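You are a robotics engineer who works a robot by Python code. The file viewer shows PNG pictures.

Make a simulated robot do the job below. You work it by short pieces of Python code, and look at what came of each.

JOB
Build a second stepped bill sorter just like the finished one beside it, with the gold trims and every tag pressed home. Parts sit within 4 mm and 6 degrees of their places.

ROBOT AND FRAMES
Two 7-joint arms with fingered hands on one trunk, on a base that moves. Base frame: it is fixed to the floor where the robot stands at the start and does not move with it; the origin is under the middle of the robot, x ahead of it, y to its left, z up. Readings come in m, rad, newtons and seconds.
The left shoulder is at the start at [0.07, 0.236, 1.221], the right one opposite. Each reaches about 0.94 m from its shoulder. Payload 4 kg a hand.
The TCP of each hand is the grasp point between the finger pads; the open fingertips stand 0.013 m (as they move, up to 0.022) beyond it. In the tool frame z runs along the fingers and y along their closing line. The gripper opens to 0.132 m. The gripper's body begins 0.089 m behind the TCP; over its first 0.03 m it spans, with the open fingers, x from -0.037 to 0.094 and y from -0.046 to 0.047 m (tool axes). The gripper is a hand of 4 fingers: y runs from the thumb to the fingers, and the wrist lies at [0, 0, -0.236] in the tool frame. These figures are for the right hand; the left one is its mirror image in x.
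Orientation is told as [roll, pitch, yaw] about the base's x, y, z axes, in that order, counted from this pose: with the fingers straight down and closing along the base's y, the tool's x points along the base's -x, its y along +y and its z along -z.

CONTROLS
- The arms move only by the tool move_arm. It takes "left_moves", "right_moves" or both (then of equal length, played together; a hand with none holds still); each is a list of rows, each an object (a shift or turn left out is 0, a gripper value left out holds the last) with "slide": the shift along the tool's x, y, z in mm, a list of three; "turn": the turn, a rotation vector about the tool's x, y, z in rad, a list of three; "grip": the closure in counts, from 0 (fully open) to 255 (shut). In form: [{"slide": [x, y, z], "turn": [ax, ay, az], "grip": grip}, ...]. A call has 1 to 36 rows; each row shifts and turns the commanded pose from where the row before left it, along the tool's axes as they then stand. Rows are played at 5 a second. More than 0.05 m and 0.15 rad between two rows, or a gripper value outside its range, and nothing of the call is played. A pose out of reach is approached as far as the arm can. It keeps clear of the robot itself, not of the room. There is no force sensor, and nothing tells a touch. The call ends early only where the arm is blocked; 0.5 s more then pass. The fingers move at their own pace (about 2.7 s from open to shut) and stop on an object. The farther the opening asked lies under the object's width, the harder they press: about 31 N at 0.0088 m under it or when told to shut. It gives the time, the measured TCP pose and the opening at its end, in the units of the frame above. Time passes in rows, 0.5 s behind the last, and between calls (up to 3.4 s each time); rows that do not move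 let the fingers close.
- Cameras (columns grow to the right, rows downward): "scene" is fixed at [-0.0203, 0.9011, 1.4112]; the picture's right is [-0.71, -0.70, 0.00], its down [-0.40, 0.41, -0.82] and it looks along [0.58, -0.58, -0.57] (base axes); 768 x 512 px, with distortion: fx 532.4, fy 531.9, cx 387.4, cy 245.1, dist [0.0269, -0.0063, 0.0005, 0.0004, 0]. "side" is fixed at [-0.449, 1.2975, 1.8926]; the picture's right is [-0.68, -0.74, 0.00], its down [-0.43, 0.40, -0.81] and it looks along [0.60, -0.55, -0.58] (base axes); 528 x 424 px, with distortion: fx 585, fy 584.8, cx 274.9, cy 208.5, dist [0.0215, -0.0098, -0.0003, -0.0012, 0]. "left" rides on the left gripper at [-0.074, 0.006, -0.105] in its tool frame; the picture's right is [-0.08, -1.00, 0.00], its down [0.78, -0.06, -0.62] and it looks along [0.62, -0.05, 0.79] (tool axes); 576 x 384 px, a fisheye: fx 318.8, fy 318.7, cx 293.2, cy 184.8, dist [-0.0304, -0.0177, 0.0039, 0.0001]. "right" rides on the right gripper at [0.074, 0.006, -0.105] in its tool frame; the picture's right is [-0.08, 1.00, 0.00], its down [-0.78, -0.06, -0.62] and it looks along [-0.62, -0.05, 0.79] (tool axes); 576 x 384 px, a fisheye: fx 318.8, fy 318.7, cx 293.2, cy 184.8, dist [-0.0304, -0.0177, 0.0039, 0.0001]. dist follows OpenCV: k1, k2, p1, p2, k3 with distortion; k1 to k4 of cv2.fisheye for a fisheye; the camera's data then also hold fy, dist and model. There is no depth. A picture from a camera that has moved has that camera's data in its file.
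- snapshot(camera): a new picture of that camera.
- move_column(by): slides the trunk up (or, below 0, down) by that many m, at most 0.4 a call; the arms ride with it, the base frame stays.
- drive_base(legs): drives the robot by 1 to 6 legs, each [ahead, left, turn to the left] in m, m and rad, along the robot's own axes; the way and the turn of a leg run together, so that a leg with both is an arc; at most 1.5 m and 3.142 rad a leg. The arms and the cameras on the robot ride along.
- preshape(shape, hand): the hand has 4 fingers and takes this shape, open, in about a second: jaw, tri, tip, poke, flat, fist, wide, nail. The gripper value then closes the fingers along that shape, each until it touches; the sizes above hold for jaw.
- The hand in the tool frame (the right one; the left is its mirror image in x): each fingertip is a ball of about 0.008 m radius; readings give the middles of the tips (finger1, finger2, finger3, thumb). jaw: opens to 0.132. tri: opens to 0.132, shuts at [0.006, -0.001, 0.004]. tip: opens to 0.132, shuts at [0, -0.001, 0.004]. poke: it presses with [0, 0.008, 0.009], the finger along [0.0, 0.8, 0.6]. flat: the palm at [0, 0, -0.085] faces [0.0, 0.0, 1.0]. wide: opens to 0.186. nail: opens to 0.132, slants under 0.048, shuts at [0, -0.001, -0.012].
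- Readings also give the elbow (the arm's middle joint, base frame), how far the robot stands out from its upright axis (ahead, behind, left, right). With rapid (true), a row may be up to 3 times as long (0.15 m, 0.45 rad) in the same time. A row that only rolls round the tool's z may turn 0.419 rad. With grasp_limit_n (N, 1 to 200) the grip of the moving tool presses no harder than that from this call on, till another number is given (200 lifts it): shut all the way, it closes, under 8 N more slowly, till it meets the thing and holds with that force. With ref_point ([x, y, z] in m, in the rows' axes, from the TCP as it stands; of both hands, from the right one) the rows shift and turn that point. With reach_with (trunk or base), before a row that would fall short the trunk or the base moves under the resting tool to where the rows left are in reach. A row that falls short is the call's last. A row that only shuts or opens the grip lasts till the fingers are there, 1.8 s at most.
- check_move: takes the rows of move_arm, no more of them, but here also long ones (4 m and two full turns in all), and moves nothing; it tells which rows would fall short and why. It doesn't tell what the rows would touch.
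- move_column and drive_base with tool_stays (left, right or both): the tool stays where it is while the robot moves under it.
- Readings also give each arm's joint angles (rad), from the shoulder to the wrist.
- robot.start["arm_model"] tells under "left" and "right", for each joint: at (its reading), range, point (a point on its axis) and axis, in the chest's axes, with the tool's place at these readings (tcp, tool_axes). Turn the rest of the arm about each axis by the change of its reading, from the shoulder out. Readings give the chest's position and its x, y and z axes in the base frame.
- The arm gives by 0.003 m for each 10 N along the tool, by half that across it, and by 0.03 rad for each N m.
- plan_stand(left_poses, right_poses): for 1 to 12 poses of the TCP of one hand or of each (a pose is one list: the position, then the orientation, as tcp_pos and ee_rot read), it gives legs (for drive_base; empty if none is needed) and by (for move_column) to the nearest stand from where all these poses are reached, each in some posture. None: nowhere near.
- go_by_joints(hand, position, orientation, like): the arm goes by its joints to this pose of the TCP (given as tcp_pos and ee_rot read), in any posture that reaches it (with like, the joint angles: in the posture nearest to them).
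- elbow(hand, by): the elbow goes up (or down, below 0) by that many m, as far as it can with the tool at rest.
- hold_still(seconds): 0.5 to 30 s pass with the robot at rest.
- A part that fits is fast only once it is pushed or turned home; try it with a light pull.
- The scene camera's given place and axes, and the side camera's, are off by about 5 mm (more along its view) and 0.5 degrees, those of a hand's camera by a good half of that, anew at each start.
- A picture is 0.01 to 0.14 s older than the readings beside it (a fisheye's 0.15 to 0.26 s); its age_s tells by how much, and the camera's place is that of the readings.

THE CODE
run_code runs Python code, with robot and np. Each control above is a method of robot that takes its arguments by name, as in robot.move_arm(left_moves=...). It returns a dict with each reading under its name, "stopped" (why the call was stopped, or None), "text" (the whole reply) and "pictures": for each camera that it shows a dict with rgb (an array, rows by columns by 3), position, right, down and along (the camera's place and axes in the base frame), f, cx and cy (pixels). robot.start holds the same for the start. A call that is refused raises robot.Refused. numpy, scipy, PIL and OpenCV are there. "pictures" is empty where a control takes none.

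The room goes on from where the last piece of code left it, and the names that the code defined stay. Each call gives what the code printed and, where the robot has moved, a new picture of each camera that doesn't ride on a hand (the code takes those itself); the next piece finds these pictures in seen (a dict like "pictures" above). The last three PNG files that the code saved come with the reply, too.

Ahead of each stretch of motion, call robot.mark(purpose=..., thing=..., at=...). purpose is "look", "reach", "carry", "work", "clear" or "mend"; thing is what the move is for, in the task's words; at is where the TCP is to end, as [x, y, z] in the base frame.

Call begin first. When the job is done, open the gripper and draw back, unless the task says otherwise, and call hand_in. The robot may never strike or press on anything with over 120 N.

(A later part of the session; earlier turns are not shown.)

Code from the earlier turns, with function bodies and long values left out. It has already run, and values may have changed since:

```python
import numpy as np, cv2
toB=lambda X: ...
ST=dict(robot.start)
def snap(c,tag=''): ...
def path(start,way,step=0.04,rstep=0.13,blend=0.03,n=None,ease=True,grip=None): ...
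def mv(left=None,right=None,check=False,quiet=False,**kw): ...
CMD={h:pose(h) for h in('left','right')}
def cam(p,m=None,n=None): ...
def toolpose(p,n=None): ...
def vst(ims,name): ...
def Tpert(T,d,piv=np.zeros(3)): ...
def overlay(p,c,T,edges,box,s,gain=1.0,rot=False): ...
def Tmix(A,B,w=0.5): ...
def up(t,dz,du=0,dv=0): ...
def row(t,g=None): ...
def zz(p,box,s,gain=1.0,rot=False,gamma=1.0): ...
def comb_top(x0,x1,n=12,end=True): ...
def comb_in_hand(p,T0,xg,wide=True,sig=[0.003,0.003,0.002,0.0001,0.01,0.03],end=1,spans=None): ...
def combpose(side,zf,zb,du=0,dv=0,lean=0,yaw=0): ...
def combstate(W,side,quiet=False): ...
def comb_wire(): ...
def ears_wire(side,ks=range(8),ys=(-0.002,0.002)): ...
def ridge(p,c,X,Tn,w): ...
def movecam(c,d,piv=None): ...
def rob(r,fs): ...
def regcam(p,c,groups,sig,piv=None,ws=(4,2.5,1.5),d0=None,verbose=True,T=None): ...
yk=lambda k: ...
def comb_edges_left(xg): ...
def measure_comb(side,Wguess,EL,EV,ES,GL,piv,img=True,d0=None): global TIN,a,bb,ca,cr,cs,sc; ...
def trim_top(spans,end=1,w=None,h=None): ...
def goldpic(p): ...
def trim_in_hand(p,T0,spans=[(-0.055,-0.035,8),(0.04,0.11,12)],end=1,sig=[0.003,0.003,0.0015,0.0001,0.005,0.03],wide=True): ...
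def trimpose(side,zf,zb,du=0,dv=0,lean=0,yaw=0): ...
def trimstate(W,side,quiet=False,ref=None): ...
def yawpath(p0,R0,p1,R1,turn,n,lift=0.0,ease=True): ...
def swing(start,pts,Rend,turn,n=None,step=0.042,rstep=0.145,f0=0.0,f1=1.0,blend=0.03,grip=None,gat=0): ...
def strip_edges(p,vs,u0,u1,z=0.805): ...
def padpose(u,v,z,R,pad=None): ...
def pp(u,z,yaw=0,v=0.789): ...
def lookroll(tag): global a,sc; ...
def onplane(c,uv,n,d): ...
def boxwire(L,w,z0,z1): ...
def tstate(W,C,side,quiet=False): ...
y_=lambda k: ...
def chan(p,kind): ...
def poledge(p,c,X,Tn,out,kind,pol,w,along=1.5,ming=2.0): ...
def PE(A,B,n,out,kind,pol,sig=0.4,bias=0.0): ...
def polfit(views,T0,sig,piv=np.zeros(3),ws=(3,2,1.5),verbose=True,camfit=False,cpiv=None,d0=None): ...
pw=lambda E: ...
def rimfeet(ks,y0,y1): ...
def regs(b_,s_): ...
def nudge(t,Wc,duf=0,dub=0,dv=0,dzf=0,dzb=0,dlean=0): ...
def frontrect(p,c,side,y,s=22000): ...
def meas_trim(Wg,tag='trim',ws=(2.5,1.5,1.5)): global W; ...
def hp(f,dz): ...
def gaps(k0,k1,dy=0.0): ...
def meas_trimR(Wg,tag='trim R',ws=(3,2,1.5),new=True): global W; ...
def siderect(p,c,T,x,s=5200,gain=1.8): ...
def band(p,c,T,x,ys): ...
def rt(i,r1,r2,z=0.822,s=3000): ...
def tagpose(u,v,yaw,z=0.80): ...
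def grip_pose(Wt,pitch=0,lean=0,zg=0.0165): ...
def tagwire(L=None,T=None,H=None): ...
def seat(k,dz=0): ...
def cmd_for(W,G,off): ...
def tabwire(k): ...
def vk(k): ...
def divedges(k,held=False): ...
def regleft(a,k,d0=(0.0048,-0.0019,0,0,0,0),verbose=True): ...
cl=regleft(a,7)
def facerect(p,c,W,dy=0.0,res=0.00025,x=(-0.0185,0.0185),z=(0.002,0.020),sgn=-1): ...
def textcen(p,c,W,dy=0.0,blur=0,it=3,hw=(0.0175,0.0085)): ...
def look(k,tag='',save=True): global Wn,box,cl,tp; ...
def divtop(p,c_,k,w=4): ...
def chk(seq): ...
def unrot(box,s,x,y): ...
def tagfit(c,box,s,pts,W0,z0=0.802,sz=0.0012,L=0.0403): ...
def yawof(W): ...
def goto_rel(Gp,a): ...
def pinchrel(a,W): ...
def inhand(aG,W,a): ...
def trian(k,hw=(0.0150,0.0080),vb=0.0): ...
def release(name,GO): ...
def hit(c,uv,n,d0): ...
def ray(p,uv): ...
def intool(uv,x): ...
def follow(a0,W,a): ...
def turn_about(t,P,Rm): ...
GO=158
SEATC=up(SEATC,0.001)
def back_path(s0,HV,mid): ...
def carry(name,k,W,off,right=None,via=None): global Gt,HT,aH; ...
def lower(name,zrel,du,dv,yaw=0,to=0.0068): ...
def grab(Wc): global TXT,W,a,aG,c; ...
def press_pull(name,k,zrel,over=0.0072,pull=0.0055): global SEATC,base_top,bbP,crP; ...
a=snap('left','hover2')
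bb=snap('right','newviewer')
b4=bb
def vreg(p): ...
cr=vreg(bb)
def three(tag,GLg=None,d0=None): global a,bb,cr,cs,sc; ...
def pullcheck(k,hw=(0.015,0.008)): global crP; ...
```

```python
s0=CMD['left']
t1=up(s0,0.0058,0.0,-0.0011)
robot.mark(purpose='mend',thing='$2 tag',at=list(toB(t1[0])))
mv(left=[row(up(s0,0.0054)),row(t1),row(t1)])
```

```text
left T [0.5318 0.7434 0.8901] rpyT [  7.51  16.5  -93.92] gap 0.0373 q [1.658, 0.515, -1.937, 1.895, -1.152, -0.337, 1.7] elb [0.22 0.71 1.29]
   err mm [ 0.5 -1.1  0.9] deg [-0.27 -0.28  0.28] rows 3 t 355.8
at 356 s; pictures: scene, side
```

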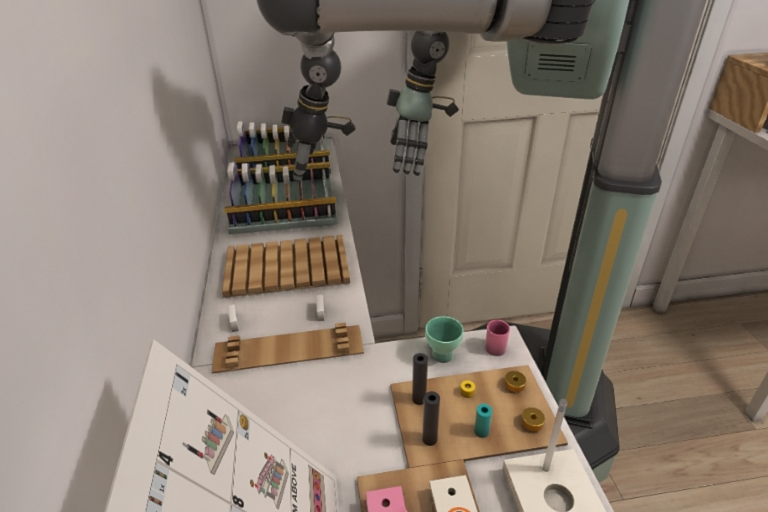

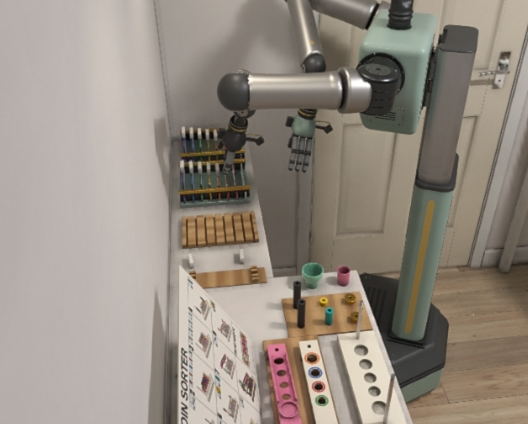

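```python
aB,bbB,crB,clB=a,bb,cr,cl
rel=look(2); W2,rel2=trian(2,vb=-0.0002,hw=(0.012,0.008))
print('print height in the viewer: resting',textcen(bbB,crB,seat(2,0.0108),0,0,hw=(0.012,0.008))[0]*1000,divtop(bbB,crB,2,2),'now',textcen(bb,cr,seat(2,0.0108),0,0,hw=(0.012,0.008))[0]*1000,divtop(bb,cr,2,2))
```

```text
viewer [-0.04 -0.07  0.38  0.26  0.17 -0.07]
left d [ 3.1 -2.5 -2.1 -3.8  1.9 -2.7] rel mm [ 1.12  0.47 11.01] deg [-0.44 -0.19  0.14]
text left [-0.82 11.16] viewer [-2.52 11.99] seen-cmd [ 3.3 -3.4 -1.8]
triangulated rel [ 0.55 -0.67 12.  ] viewer x - left x -1.55 div top in viewer [0.92 0.87] in left [ 0.09 -0.15]
print height in the viewer: resting [-1.6176 11.1312] [-0.13  0.12] now [-1.4309 12.4297] [0.92 0.87]
at 356 s; pictures: z1.png
```

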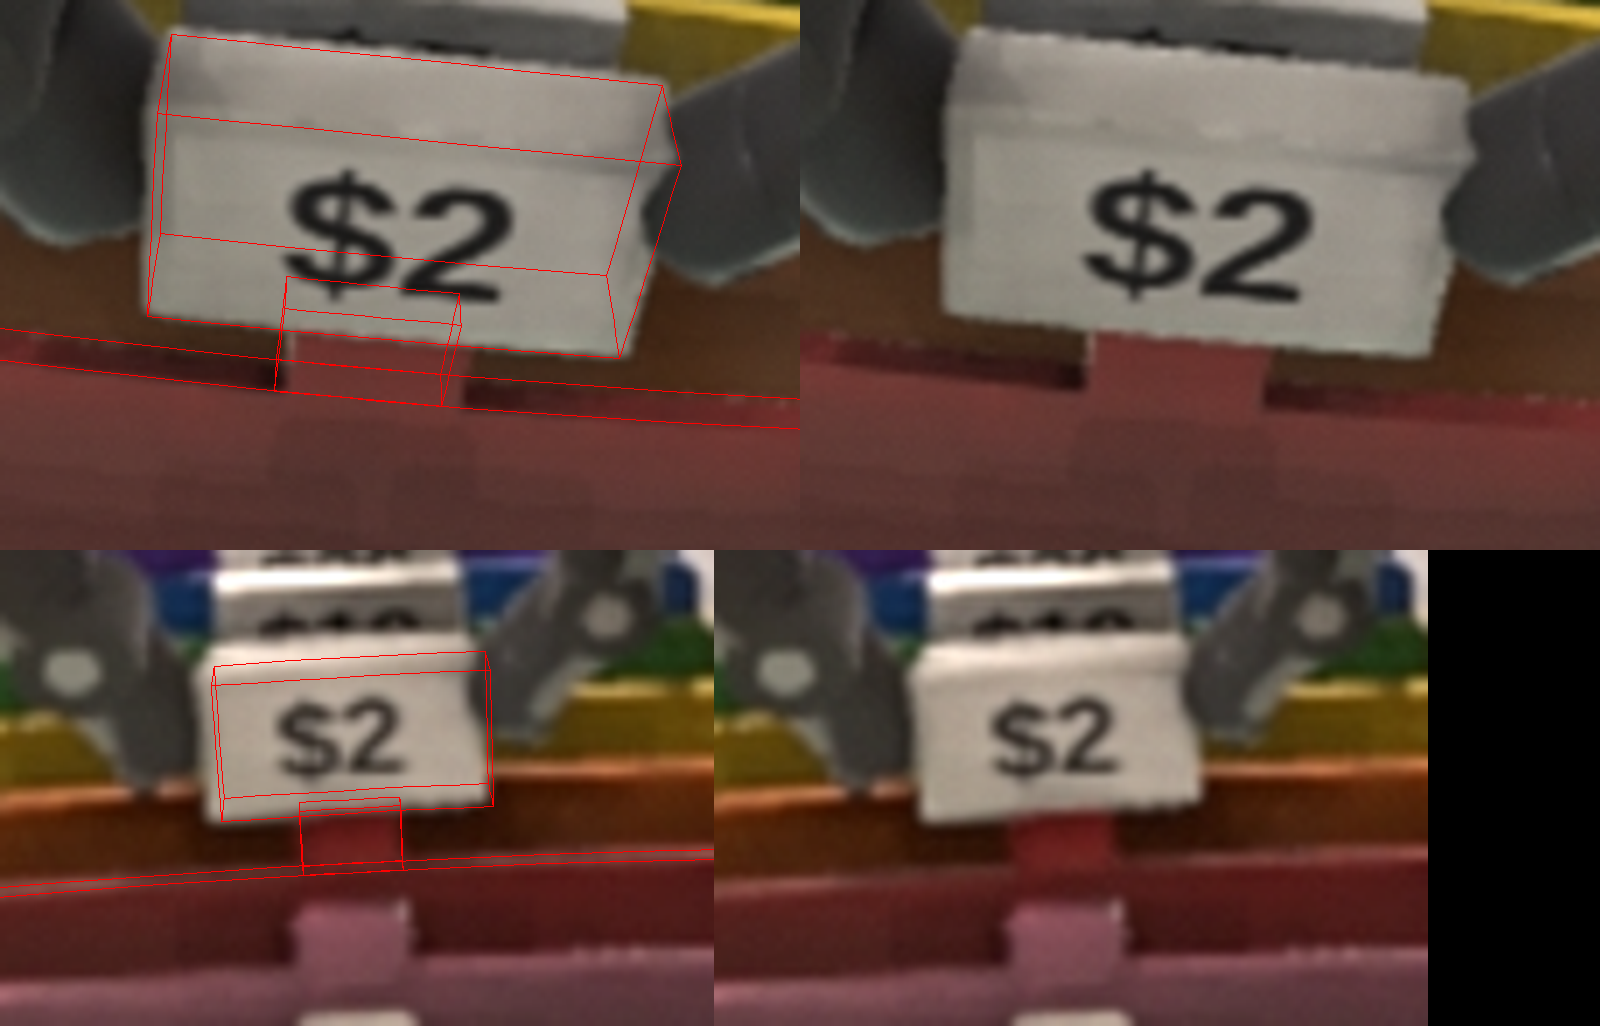

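```python
lower('$2',0.0119,-0.0002,-0.0002,to=0.0065)
```

```text
left T [0.5313 0.7427 0.884 ] rpyT [  7.62  16.56 -93.86] gap 0.0373 q [1.649, 0.513, -1.941, 1.892, -1.145, -0.346, 1.696] elb [0.22 0.71 1.28]
   err mm [ 0.2 -1.5  0.2] deg [-0.22 -0.4   0.31] rows 3 t 356.6
at 357 s; pictures: scene, side
```

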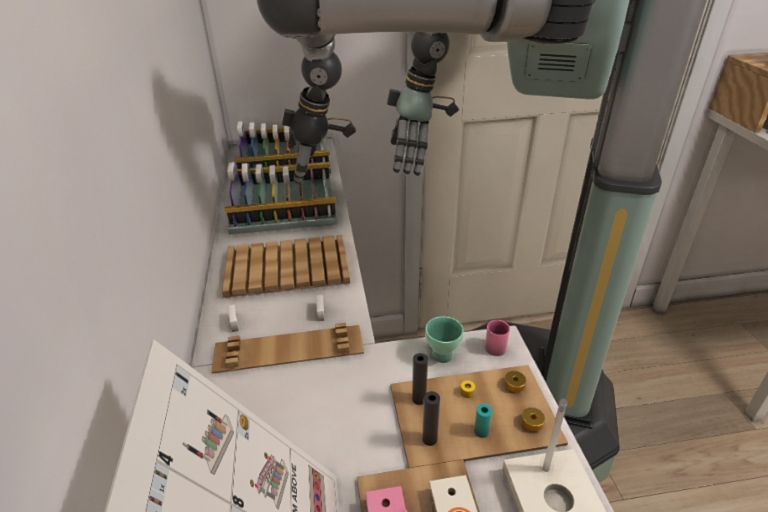

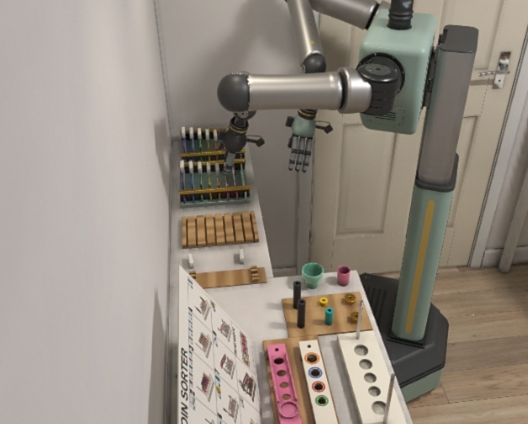

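```python
rel=look(2); W2,rel2=trian(2,vb=-0.0002,hw=(0.012,0.008))
print('now',textcen(bb,cr,seat(2,0.0108),0,0,hw=(0.012,0.008))[0]*1000)
```

```text
viewer [-0.2  -0.03  0.54  0.42  0.28  0.06]
left d [ 3.2 -2.2  1.  -4.2 -0.6 -3.9] rel mm [ 0.55 -0.83  9.1 ] deg [-0.44 -0.39  0.09]
text left [-0.79 11.15] viewer [-1.54 10.21] seen-cmd [ 2.8 -4.5  1.7]
triangulated rel [0.44 1.25 7.18] viewer x - left x -1.03 div top in viewer [0.45 0.78] in left [ 0.11 -0.03]
now [-1.0474  8.2743]
at 357 s; pictures: z1.png
```

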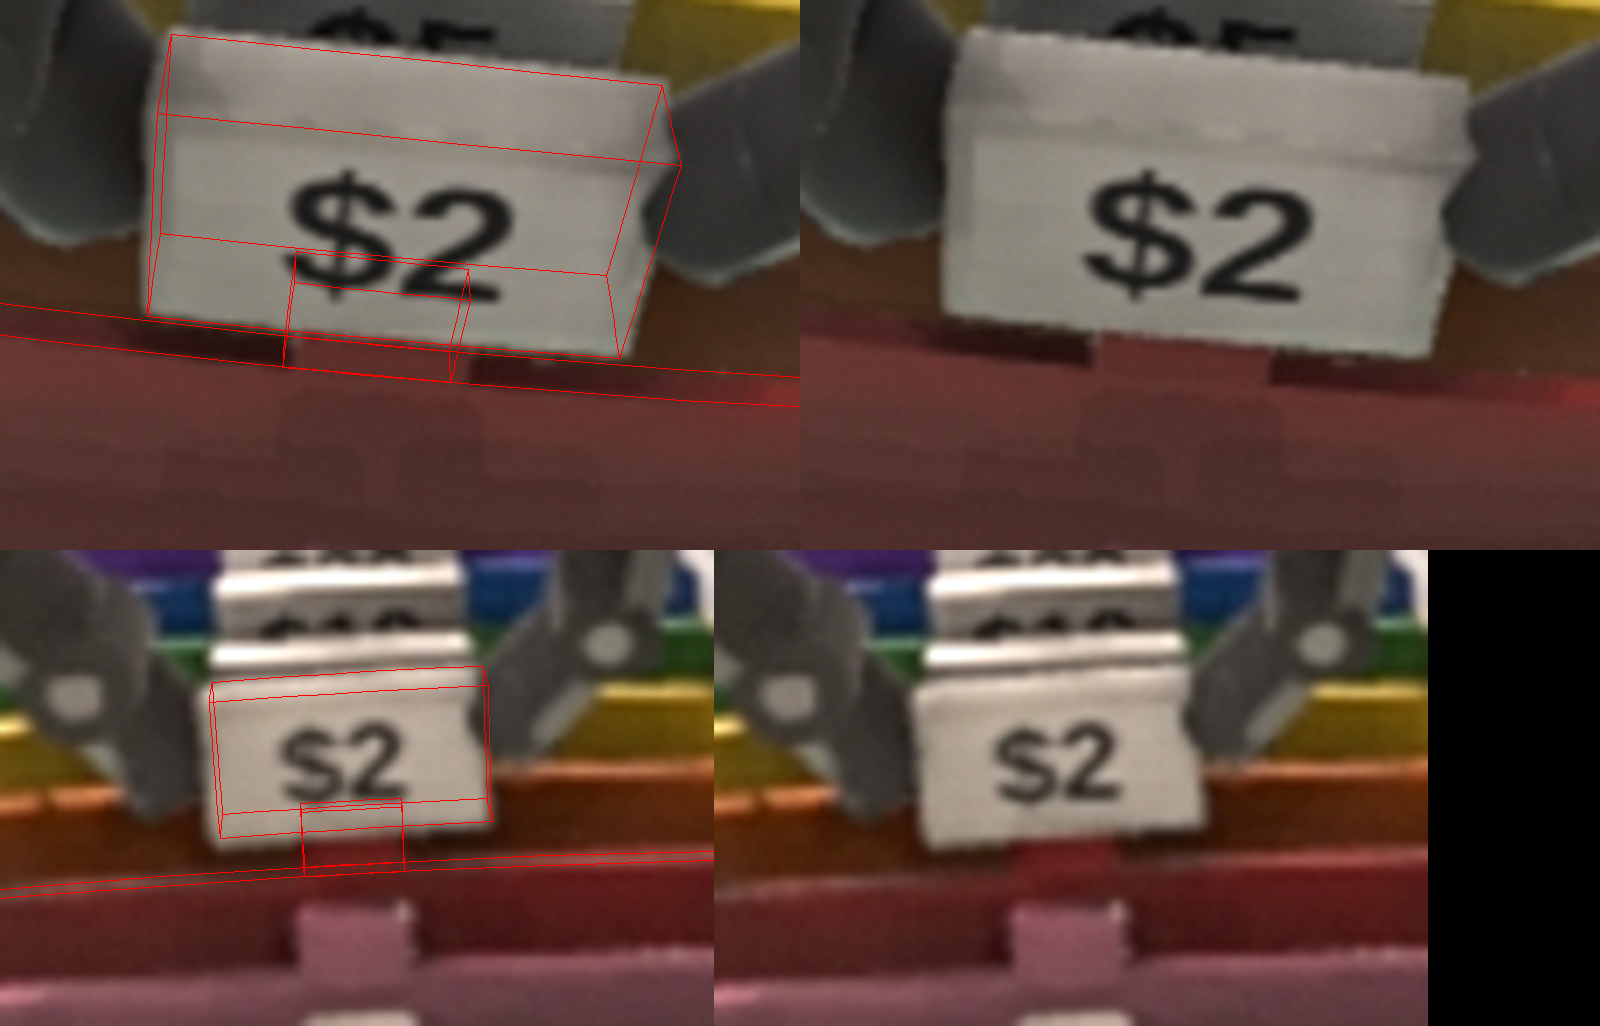

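```python
press_pull('$2',2,0.0070,over=0.0075,pull=0.0052)
```

```text
left T [0.5317 0.7433 0.8754] rpyT [  7.45  16.79 -93.92] gap 0.0375 q [1.628, 0.506, -1.946, 1.873, -1.134, -0.363, 1.684] elb [0.23 0.71 1.28]
   err mm [ 0.6 -1.   6.1] deg [ 0.02 -0.25  0.3 ] rows 4 t 357.7
press about 24 N
left T [0.5313 0.7434 0.881 ] rpyT [  7.33  16.56 -94.09] gap 0.0371 q [1.639, 0.511, -1.937, 1.887, -1.148, -0.353, 1.693] elb [0.22 0.71 1.28]
   err mm [ 0.2 -0.9 -1. ] deg [-0.2  -0.12  0.16] rows 3 t 358.8
at 359 s; pictures: scene, side
```

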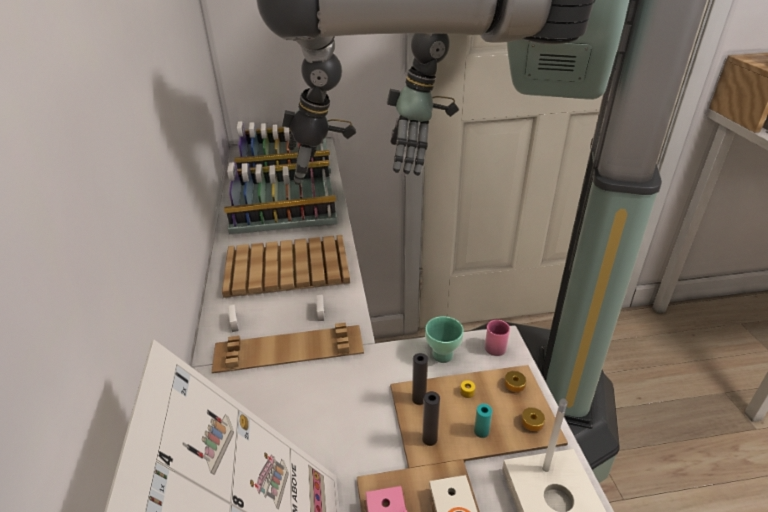

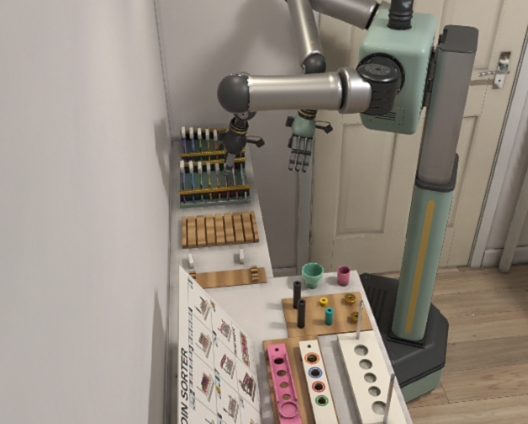

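```python
pullcheck(2,hw=(0.012,0.008))
```

```text
viewer [-0.21  0.08  0.7   0.61  0.22  0.12]
print pressed [-0.56 10.78] pulled [-1.06 14.89] divider before [0.45 0.78] pressed [0.22 0.39] pulled [4.37 4.39]
at 359 s; pictures: z2.png
```

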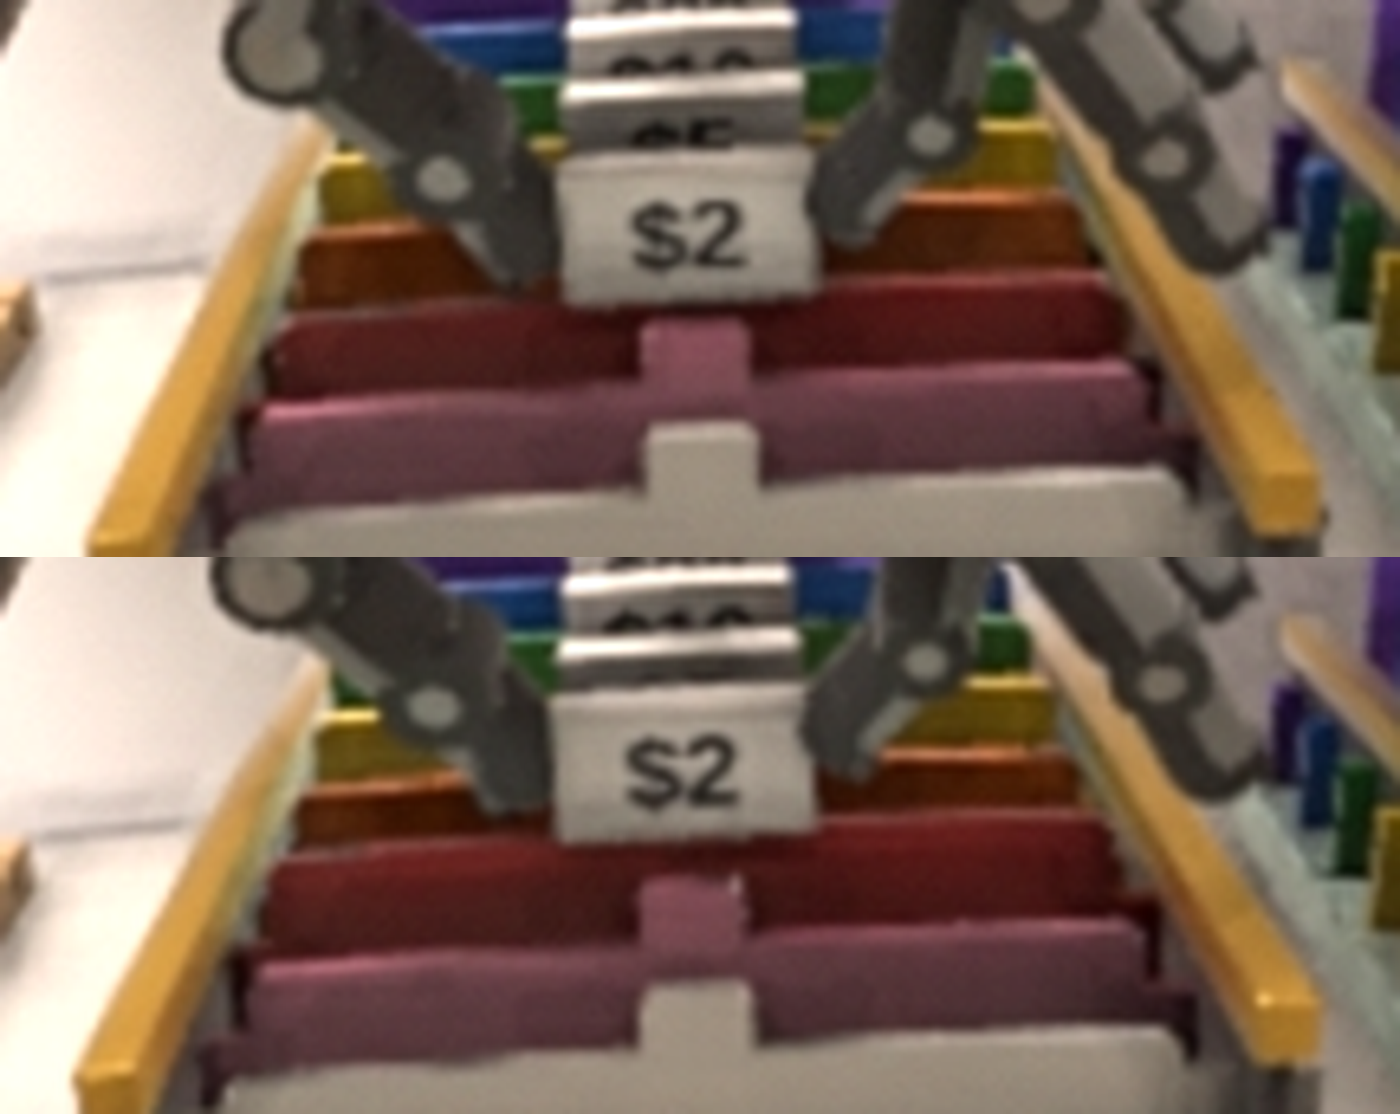

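```python
Wt=tagpose(0.1555,0.7298,-2.1,z=0.8005); Gp=grip_pose(Wt,2,4.5); HV=up(Gp,0.028,0.0,0.002)
s0=up(SEATC,0.0008); s1=up(s0,0.014)
seq=[row(s1)]+path(s1,[up(s0,0.046),(np.array([0.43,0.742,s0[0][2]+0.046]),Tmix(s0,HV,0.25)[1]),up(HV,0.02,0.03,0.002),up(HV,0.002)],step=0.046,blend=0.04)+[row(HV)]
t=chk([row(s0)]+seq); print(t,len(seq)); print(np.round([r[0] for r in seq],3))
if t.startswith('every'):
    release('$2',GO)
    if ST['left_finger_gap']>0.044:
        robot.mark(purpose='reach',thing='$1 tag',at=list(toB(Gp[0])))
        mv(left=seq)
```

```text
every row is in reach 13
[[0.531 0.744 0.892]
 [0.531 0.744 0.912]
 [0.5   0.744 0.924]
 [0.458 0.743 0.923]
 [0.417 0.742 0.92 ]
 [0.376 0.74  0.912]
 [0.335 0.739 0.903]
 [0.294 0.737 0.894]
 [0.254 0.736 0.885]
 [0.213 0.735 0.876]
 [0.174 0.733 0.863]
 [0.156 0.732 0.852]
 [0.156 0.732 0.85 ]]
left T [0.5319 0.7439 0.8769] rpyT [  7.45  16.56 -93.92] gap 0.0507 q [1.632, 0.513, -1.939, 1.881, -1.14, -0.358, 1.686] elb [0.23 0.71 1.28]
   err mm [ 0.8 -0.4 -0.7] deg [-0.21 -0.23  0.3 ] rows 2 t 360.4
left T [0.155  0.7311 0.8492] rpyT [  4.58   1.66 -91.97] gap 0.0502 q [1.635, 1.531, -2.011, 2.021, -1.145, -0.133, 0.857] elb [-0.07  0.55  1.26]
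   err mm [-0.6 -0.5 -0.8] deg [-0.34 -0.07  0.13] rows 13 t 363.8
at 364 s; pictures: scene, side
```

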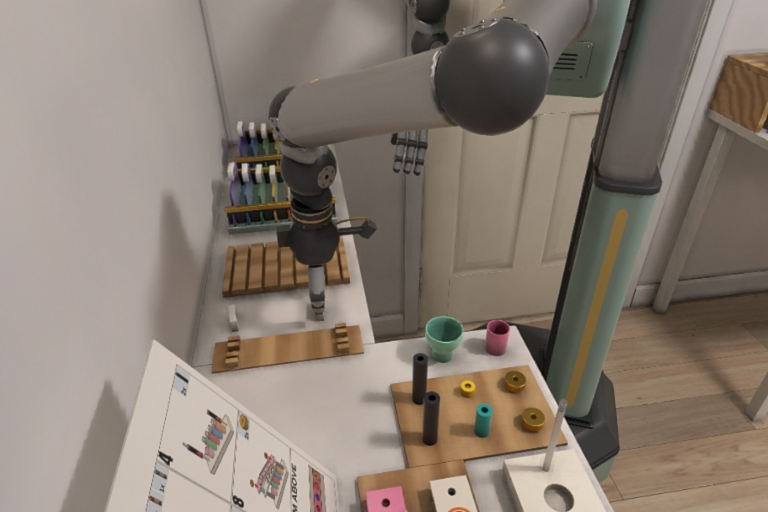

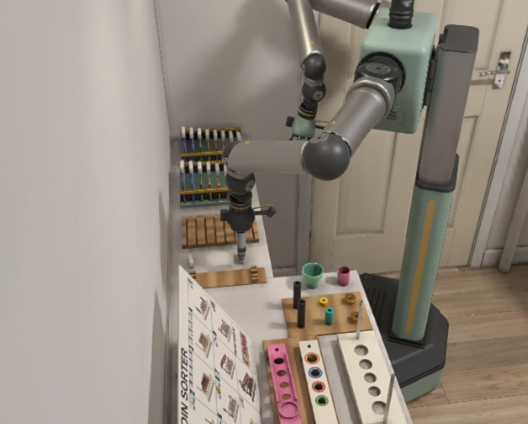

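```python
three('hover1'); c=cam(a); print(toolpose(a)[0],ST['left_fingertips'])
bx1=(190,70,430,230)
vst([overlay(a,c,[Wt],[tagwire()],bx1,5,rot=True),zz(a,bx1,5,rot=True)],'z1.png')
vst([zz(b4,(170,175,430,350),5,1.3,True),zz(bb,(170,175,430,350),5,1.3,True)],'z3.png'); print([divtop(bb,cr,k,2) for k in range(8)])
```

```text
viewer [-0.22 -0.14  0.42  0.25  0.17  0.17]
[0.1542 0.7302 0.8496] [[-0.023, 0.0965, -0.0055], [-0.0003, 0.0328, 0.0053], [0.0234, 0.0978, -0.0087], [-0.0006, -0.0353, 0.0033]]
[array([0.65, 0.71]), array([0.63, 0.65]), array([0.55, 0.81]), array([ 0.69, -0.81]), array([0.55, 0.51]), array([-0.12,  0.17]), array([0.45, 0.39]), array([-1.37, -1.6 ])]
at 364 s; pictures: z1.png, z3.png
```

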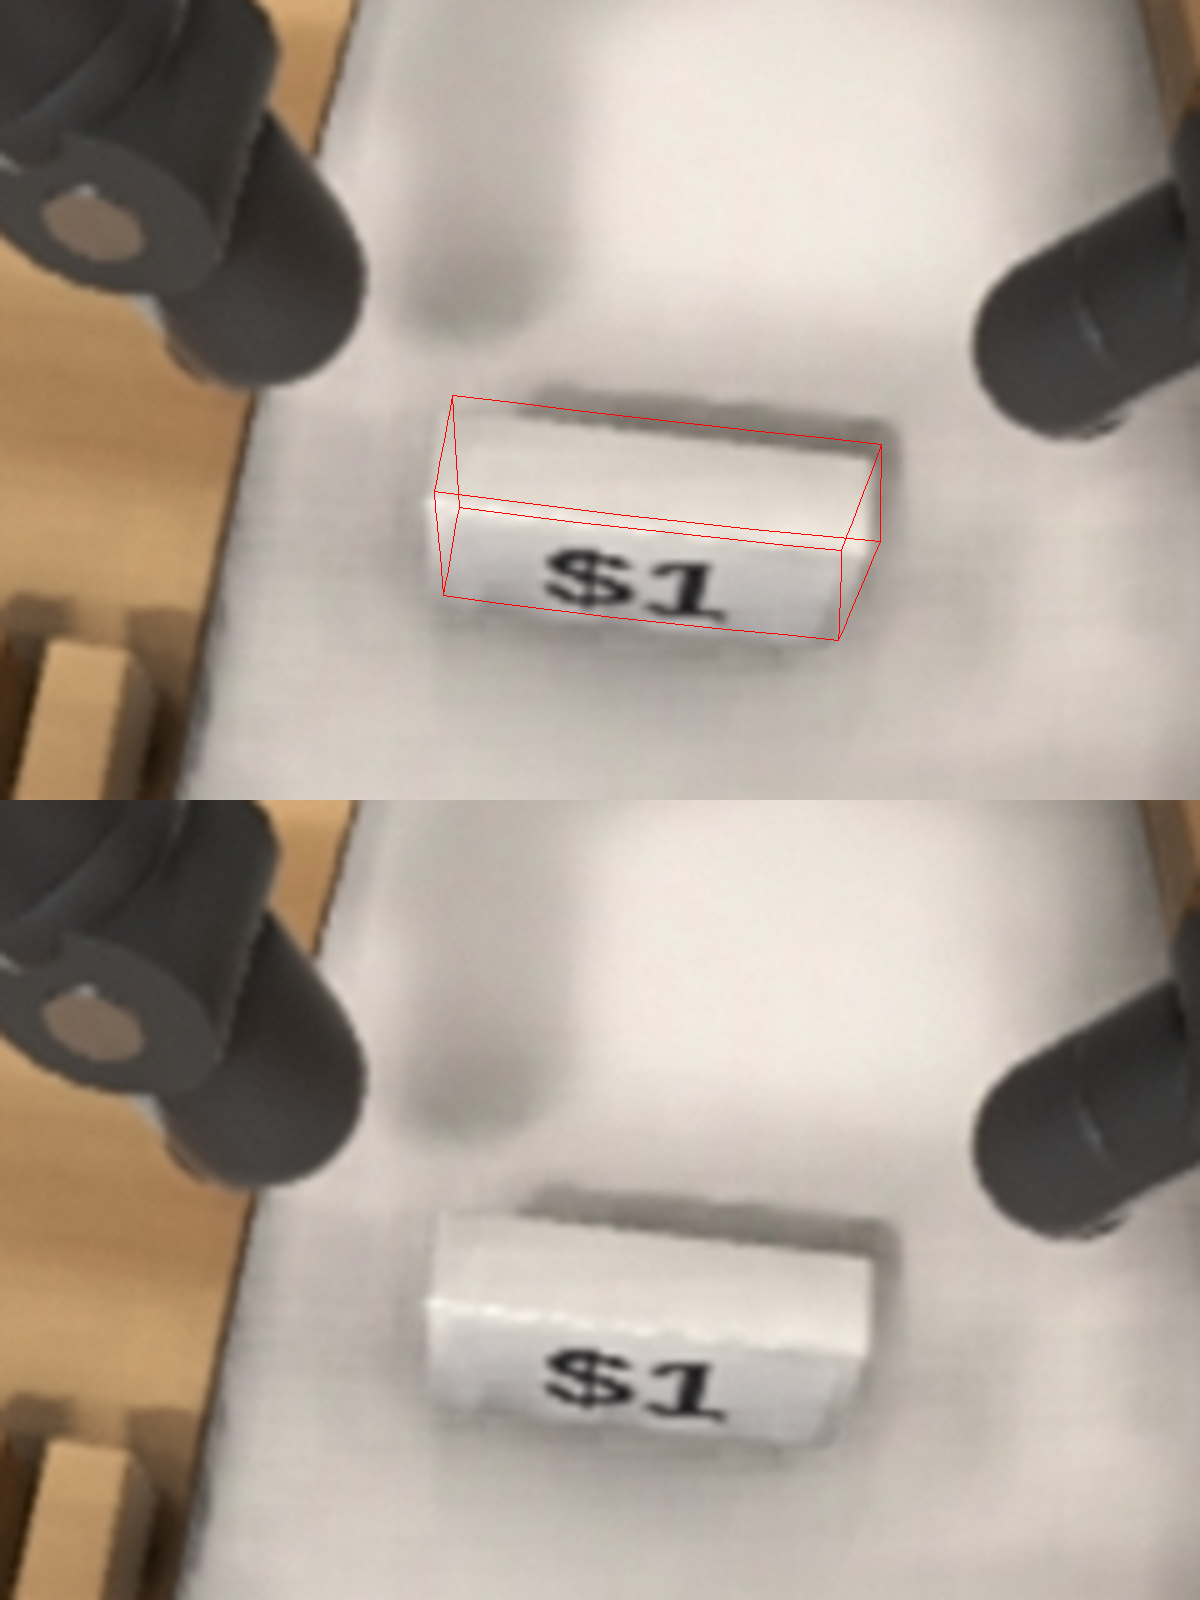

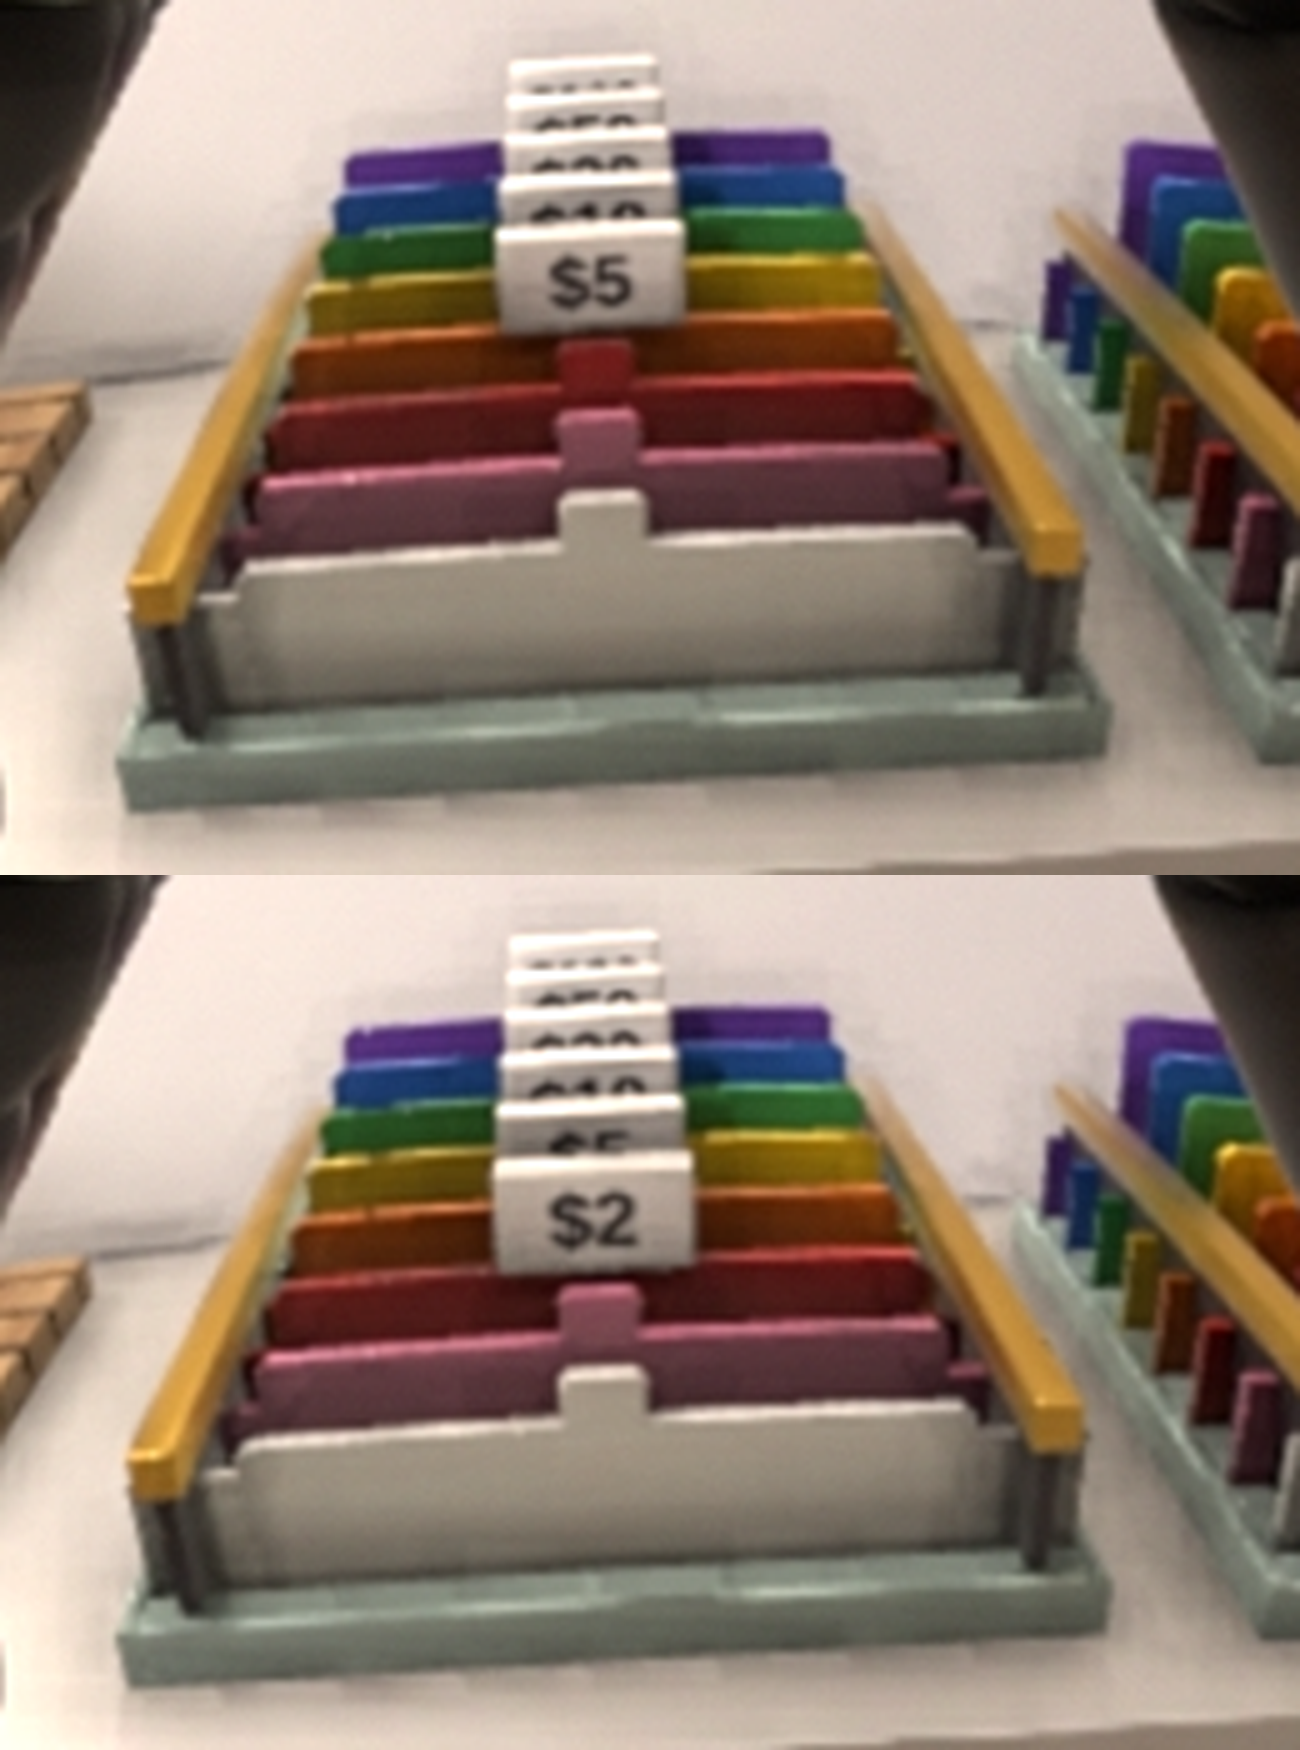

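```python
Wc=tagfit(c,bx1,5,dict(tbl=(443,408),tbr=(872,460),tfr=(866,555),tfl=(428,503),bfr=(828,645),bfl=(433,603)),Wt,L=0.041,z0=0.8005)
a0=a; Gp=grip_pose(Wc,2,4.5,zg=0.0168); GC=goto_rel(Gp,a); print(Gp[0],GC[0])
mv(left=[row(up(GC,0.019)),row(up(GC,0.007)),row(up(GC,0.001)),row(GC)])
```

```text
[ 0.1546  0.729  -2.3103  0.7995] rms px 0.51
[0.1547 0.7289 0.8213] [0.1561 0.7303 0.8217]
left T [0.1569 0.7293 0.8201] rpyT [  4.47   1.66 -91.97] gap 0.0502 q [1.567, 1.496, -2.044, 1.986, -1.049, -0.161, 0.841] elb [-0.07  0.56  1.25]
   err mm [ 0.8 -1.  -1.6] deg [-0.34  0.04  0.34] rows 4 t 365.1
at 365 s; pictures: scene, side
```

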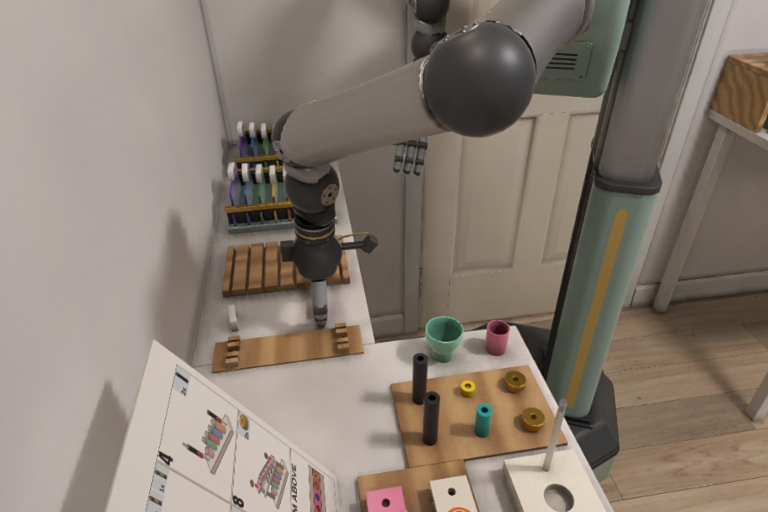

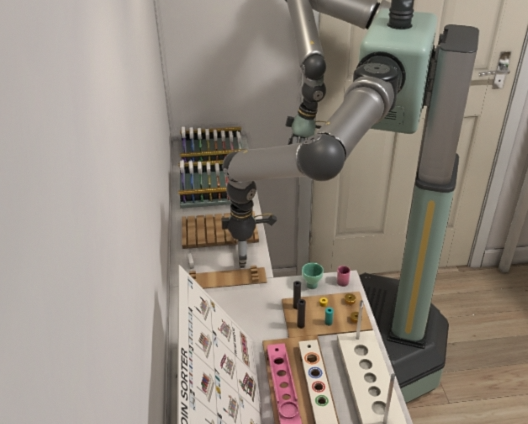

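```python
grab(Wc)
```

```text
[0.1563 0.7277 0.822 ]
shift [1.04 1.51] text [-0.84 10.03]
pinch centre in the tag frame [ 0.6 -2.6 17.5]
at 365 s; pictures: z1.png
```

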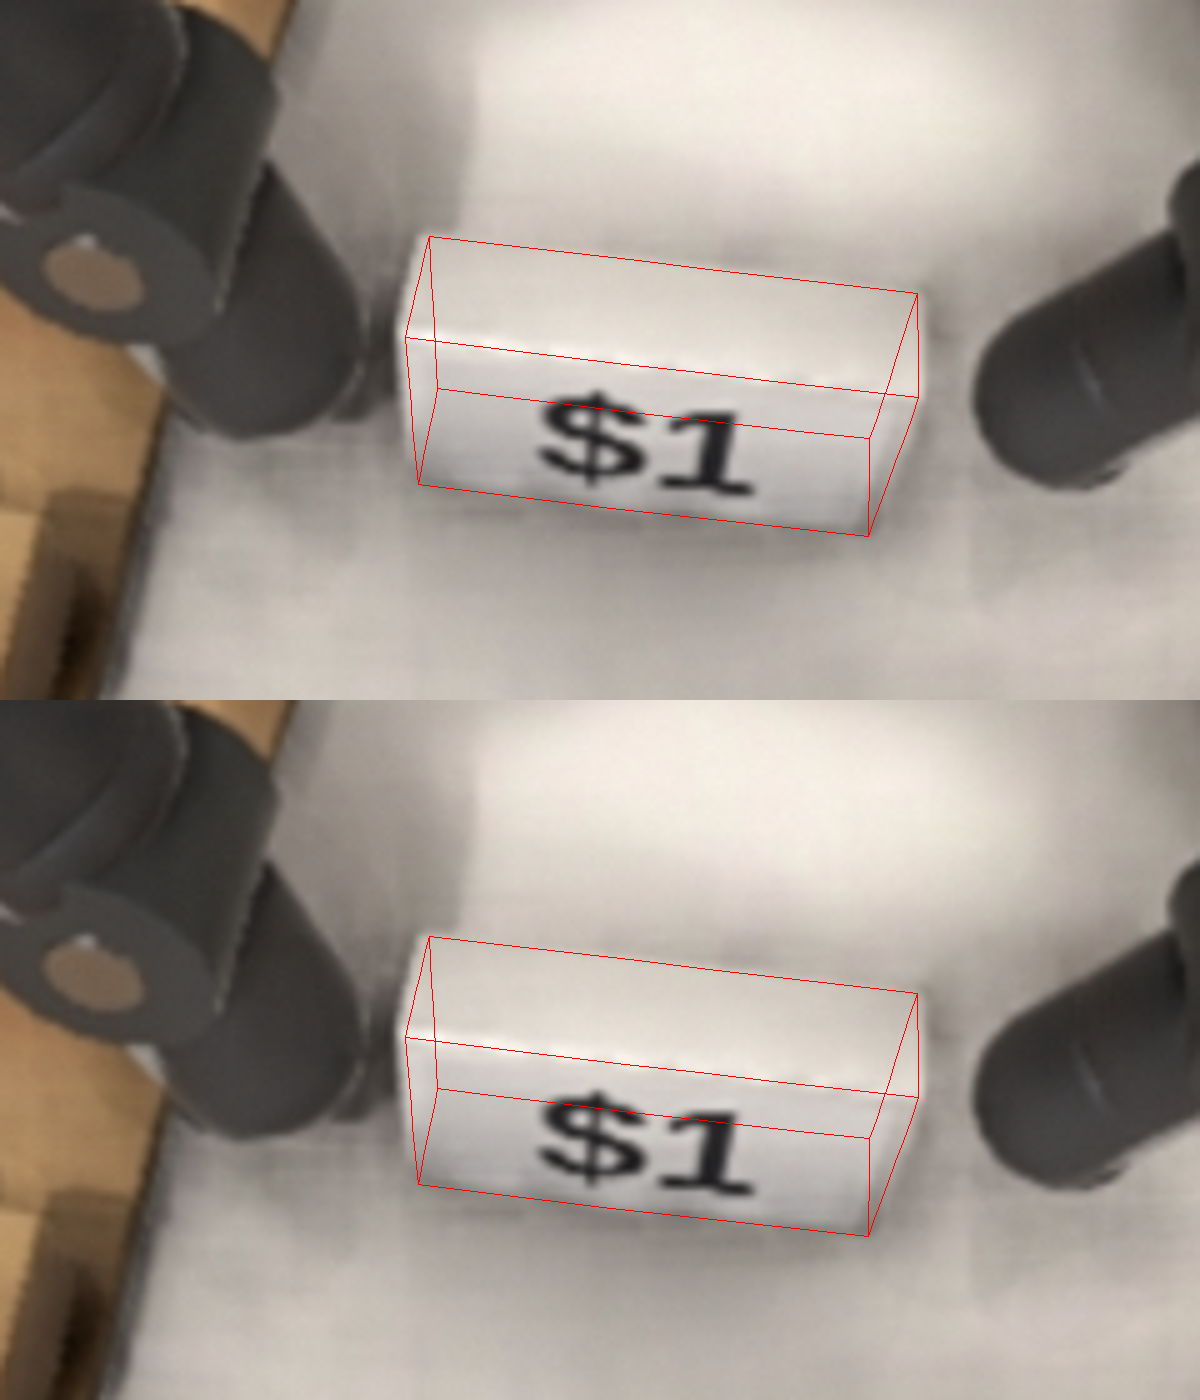

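```python
t1=up(CMD['left'],0.0003,0,0.0013)
mv(left=[row(t1),row(t1,255)],grasp_limit_n=26); print(ST['left_fingertips'])
a=snap('left','grip'); c=cam(a); W,TXT=follow(a0,Wc,a); r=pinchrel(a,W); b=(190,100,430,240)
vst([overlay(a,c,[W],[tagwire(0.041)],b,5,rot=True),zz(a,b,5,rot=True)],'z1.png')
```

```text
left T [0.1568 0.7301 0.8217] rpyT [  4.47   1.66 -91.97] gap 0.0368 q [1.569, 1.496, -2.042, 1.984, -1.051, -0.157, 0.84] elb [-0.07  0.56  1.25]
   err mm [ 0.7 -1.5 -0.3] deg [-0.34  0.04  0.34] rows 2 t 366.8
[[-0.0228, 0.0893, -0.0019], [-0.0003, 0.0255, 0.0055], [0.023, 0.0903, -0.0019], [0.0002, -0.0276, 0.0028]]
shift [0.64 1.38] text [-0.84 10.03]
pinch centre in the tag frame [ 0.2 -1.5 17.3]
at 367 s; pictures: scene, side, z1.png
```

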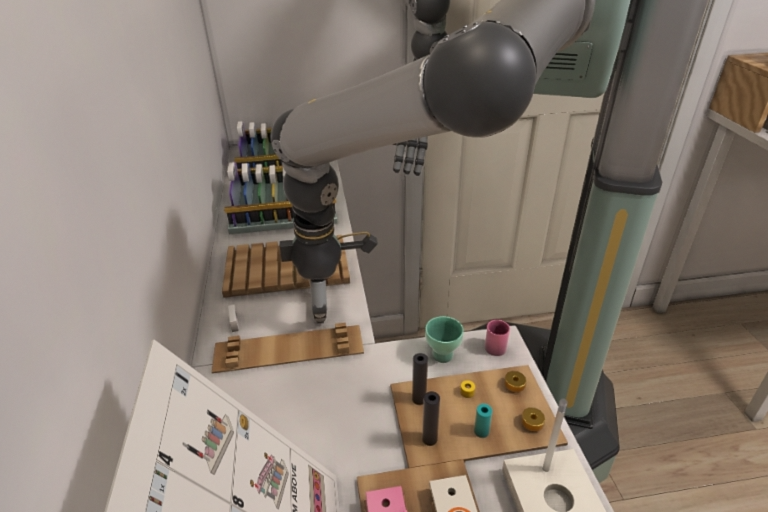

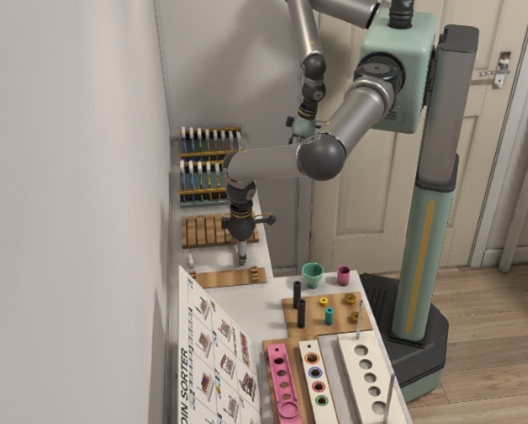

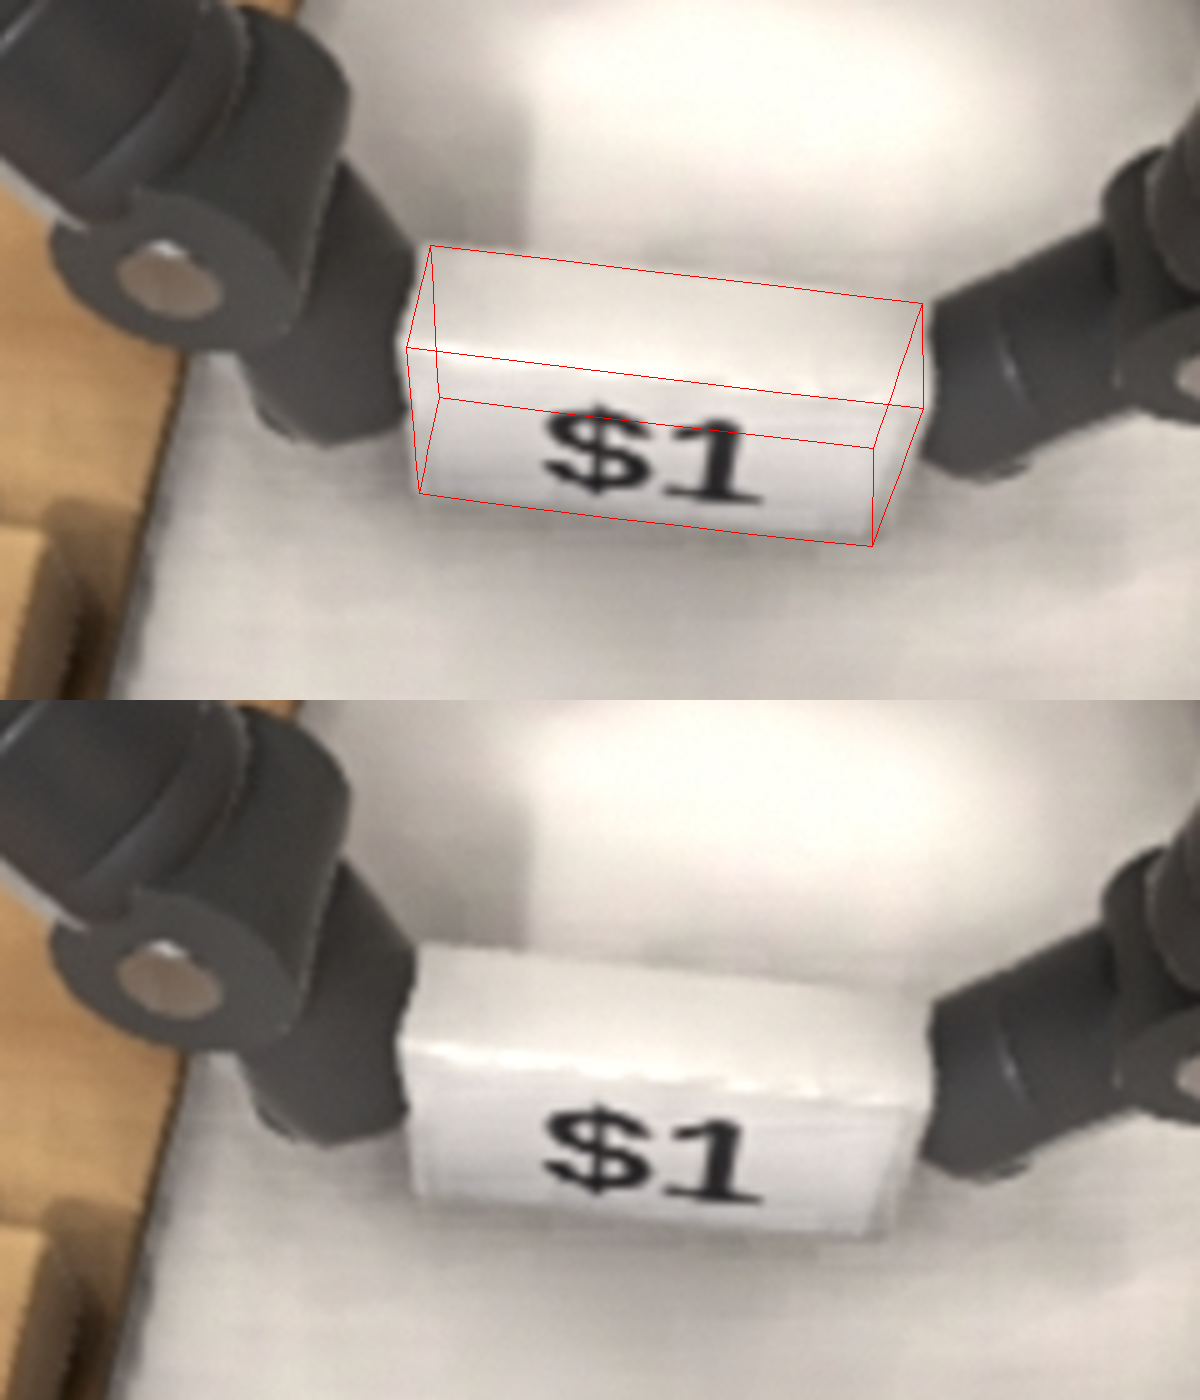

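```python
W=Tpert(W,np.array([0.0,-0.0008,0.0013,0,0,0]))
carry('$1',1,W,(0.0022,-0.0028,0.0005),via=0.722)
```

```text
[0.5309 0.7169 0.8873] [ 1.8 -4.6 -0.4]
14 every row is in reach
[[0.156 0.732 0.834]
 [0.161 0.732 0.854]
 [0.189 0.731 0.875]
 [0.23  0.729 0.883]
 [0.27  0.727 0.891]
 [0.311 0.725 0.899]
 [0.352 0.724 0.907]
 [0.393 0.722 0.913]
 [0.434 0.72  0.913]
 [0.475 0.719 0.912]
 [0.516 0.717 0.91 ]
 [0.531 0.717 0.896]
 [0.531 0.717 0.889]
 [0.531 0.717 0.887]]
left T [0.5315 0.7163 0.8878] rpyT [  4.76   1.78 -90.48] gap 0.0368 q [1.677, 0.483, -1.92, 1.78, -1.18, -0.016, 1.719] elb [0.24 0.71 1.29]
   err mm [ 0.6 -0.6  0.5] deg [-0.02 -0.16 -0.18] rows 14 t 370.0
at 370 s; pictures: scene, side
```

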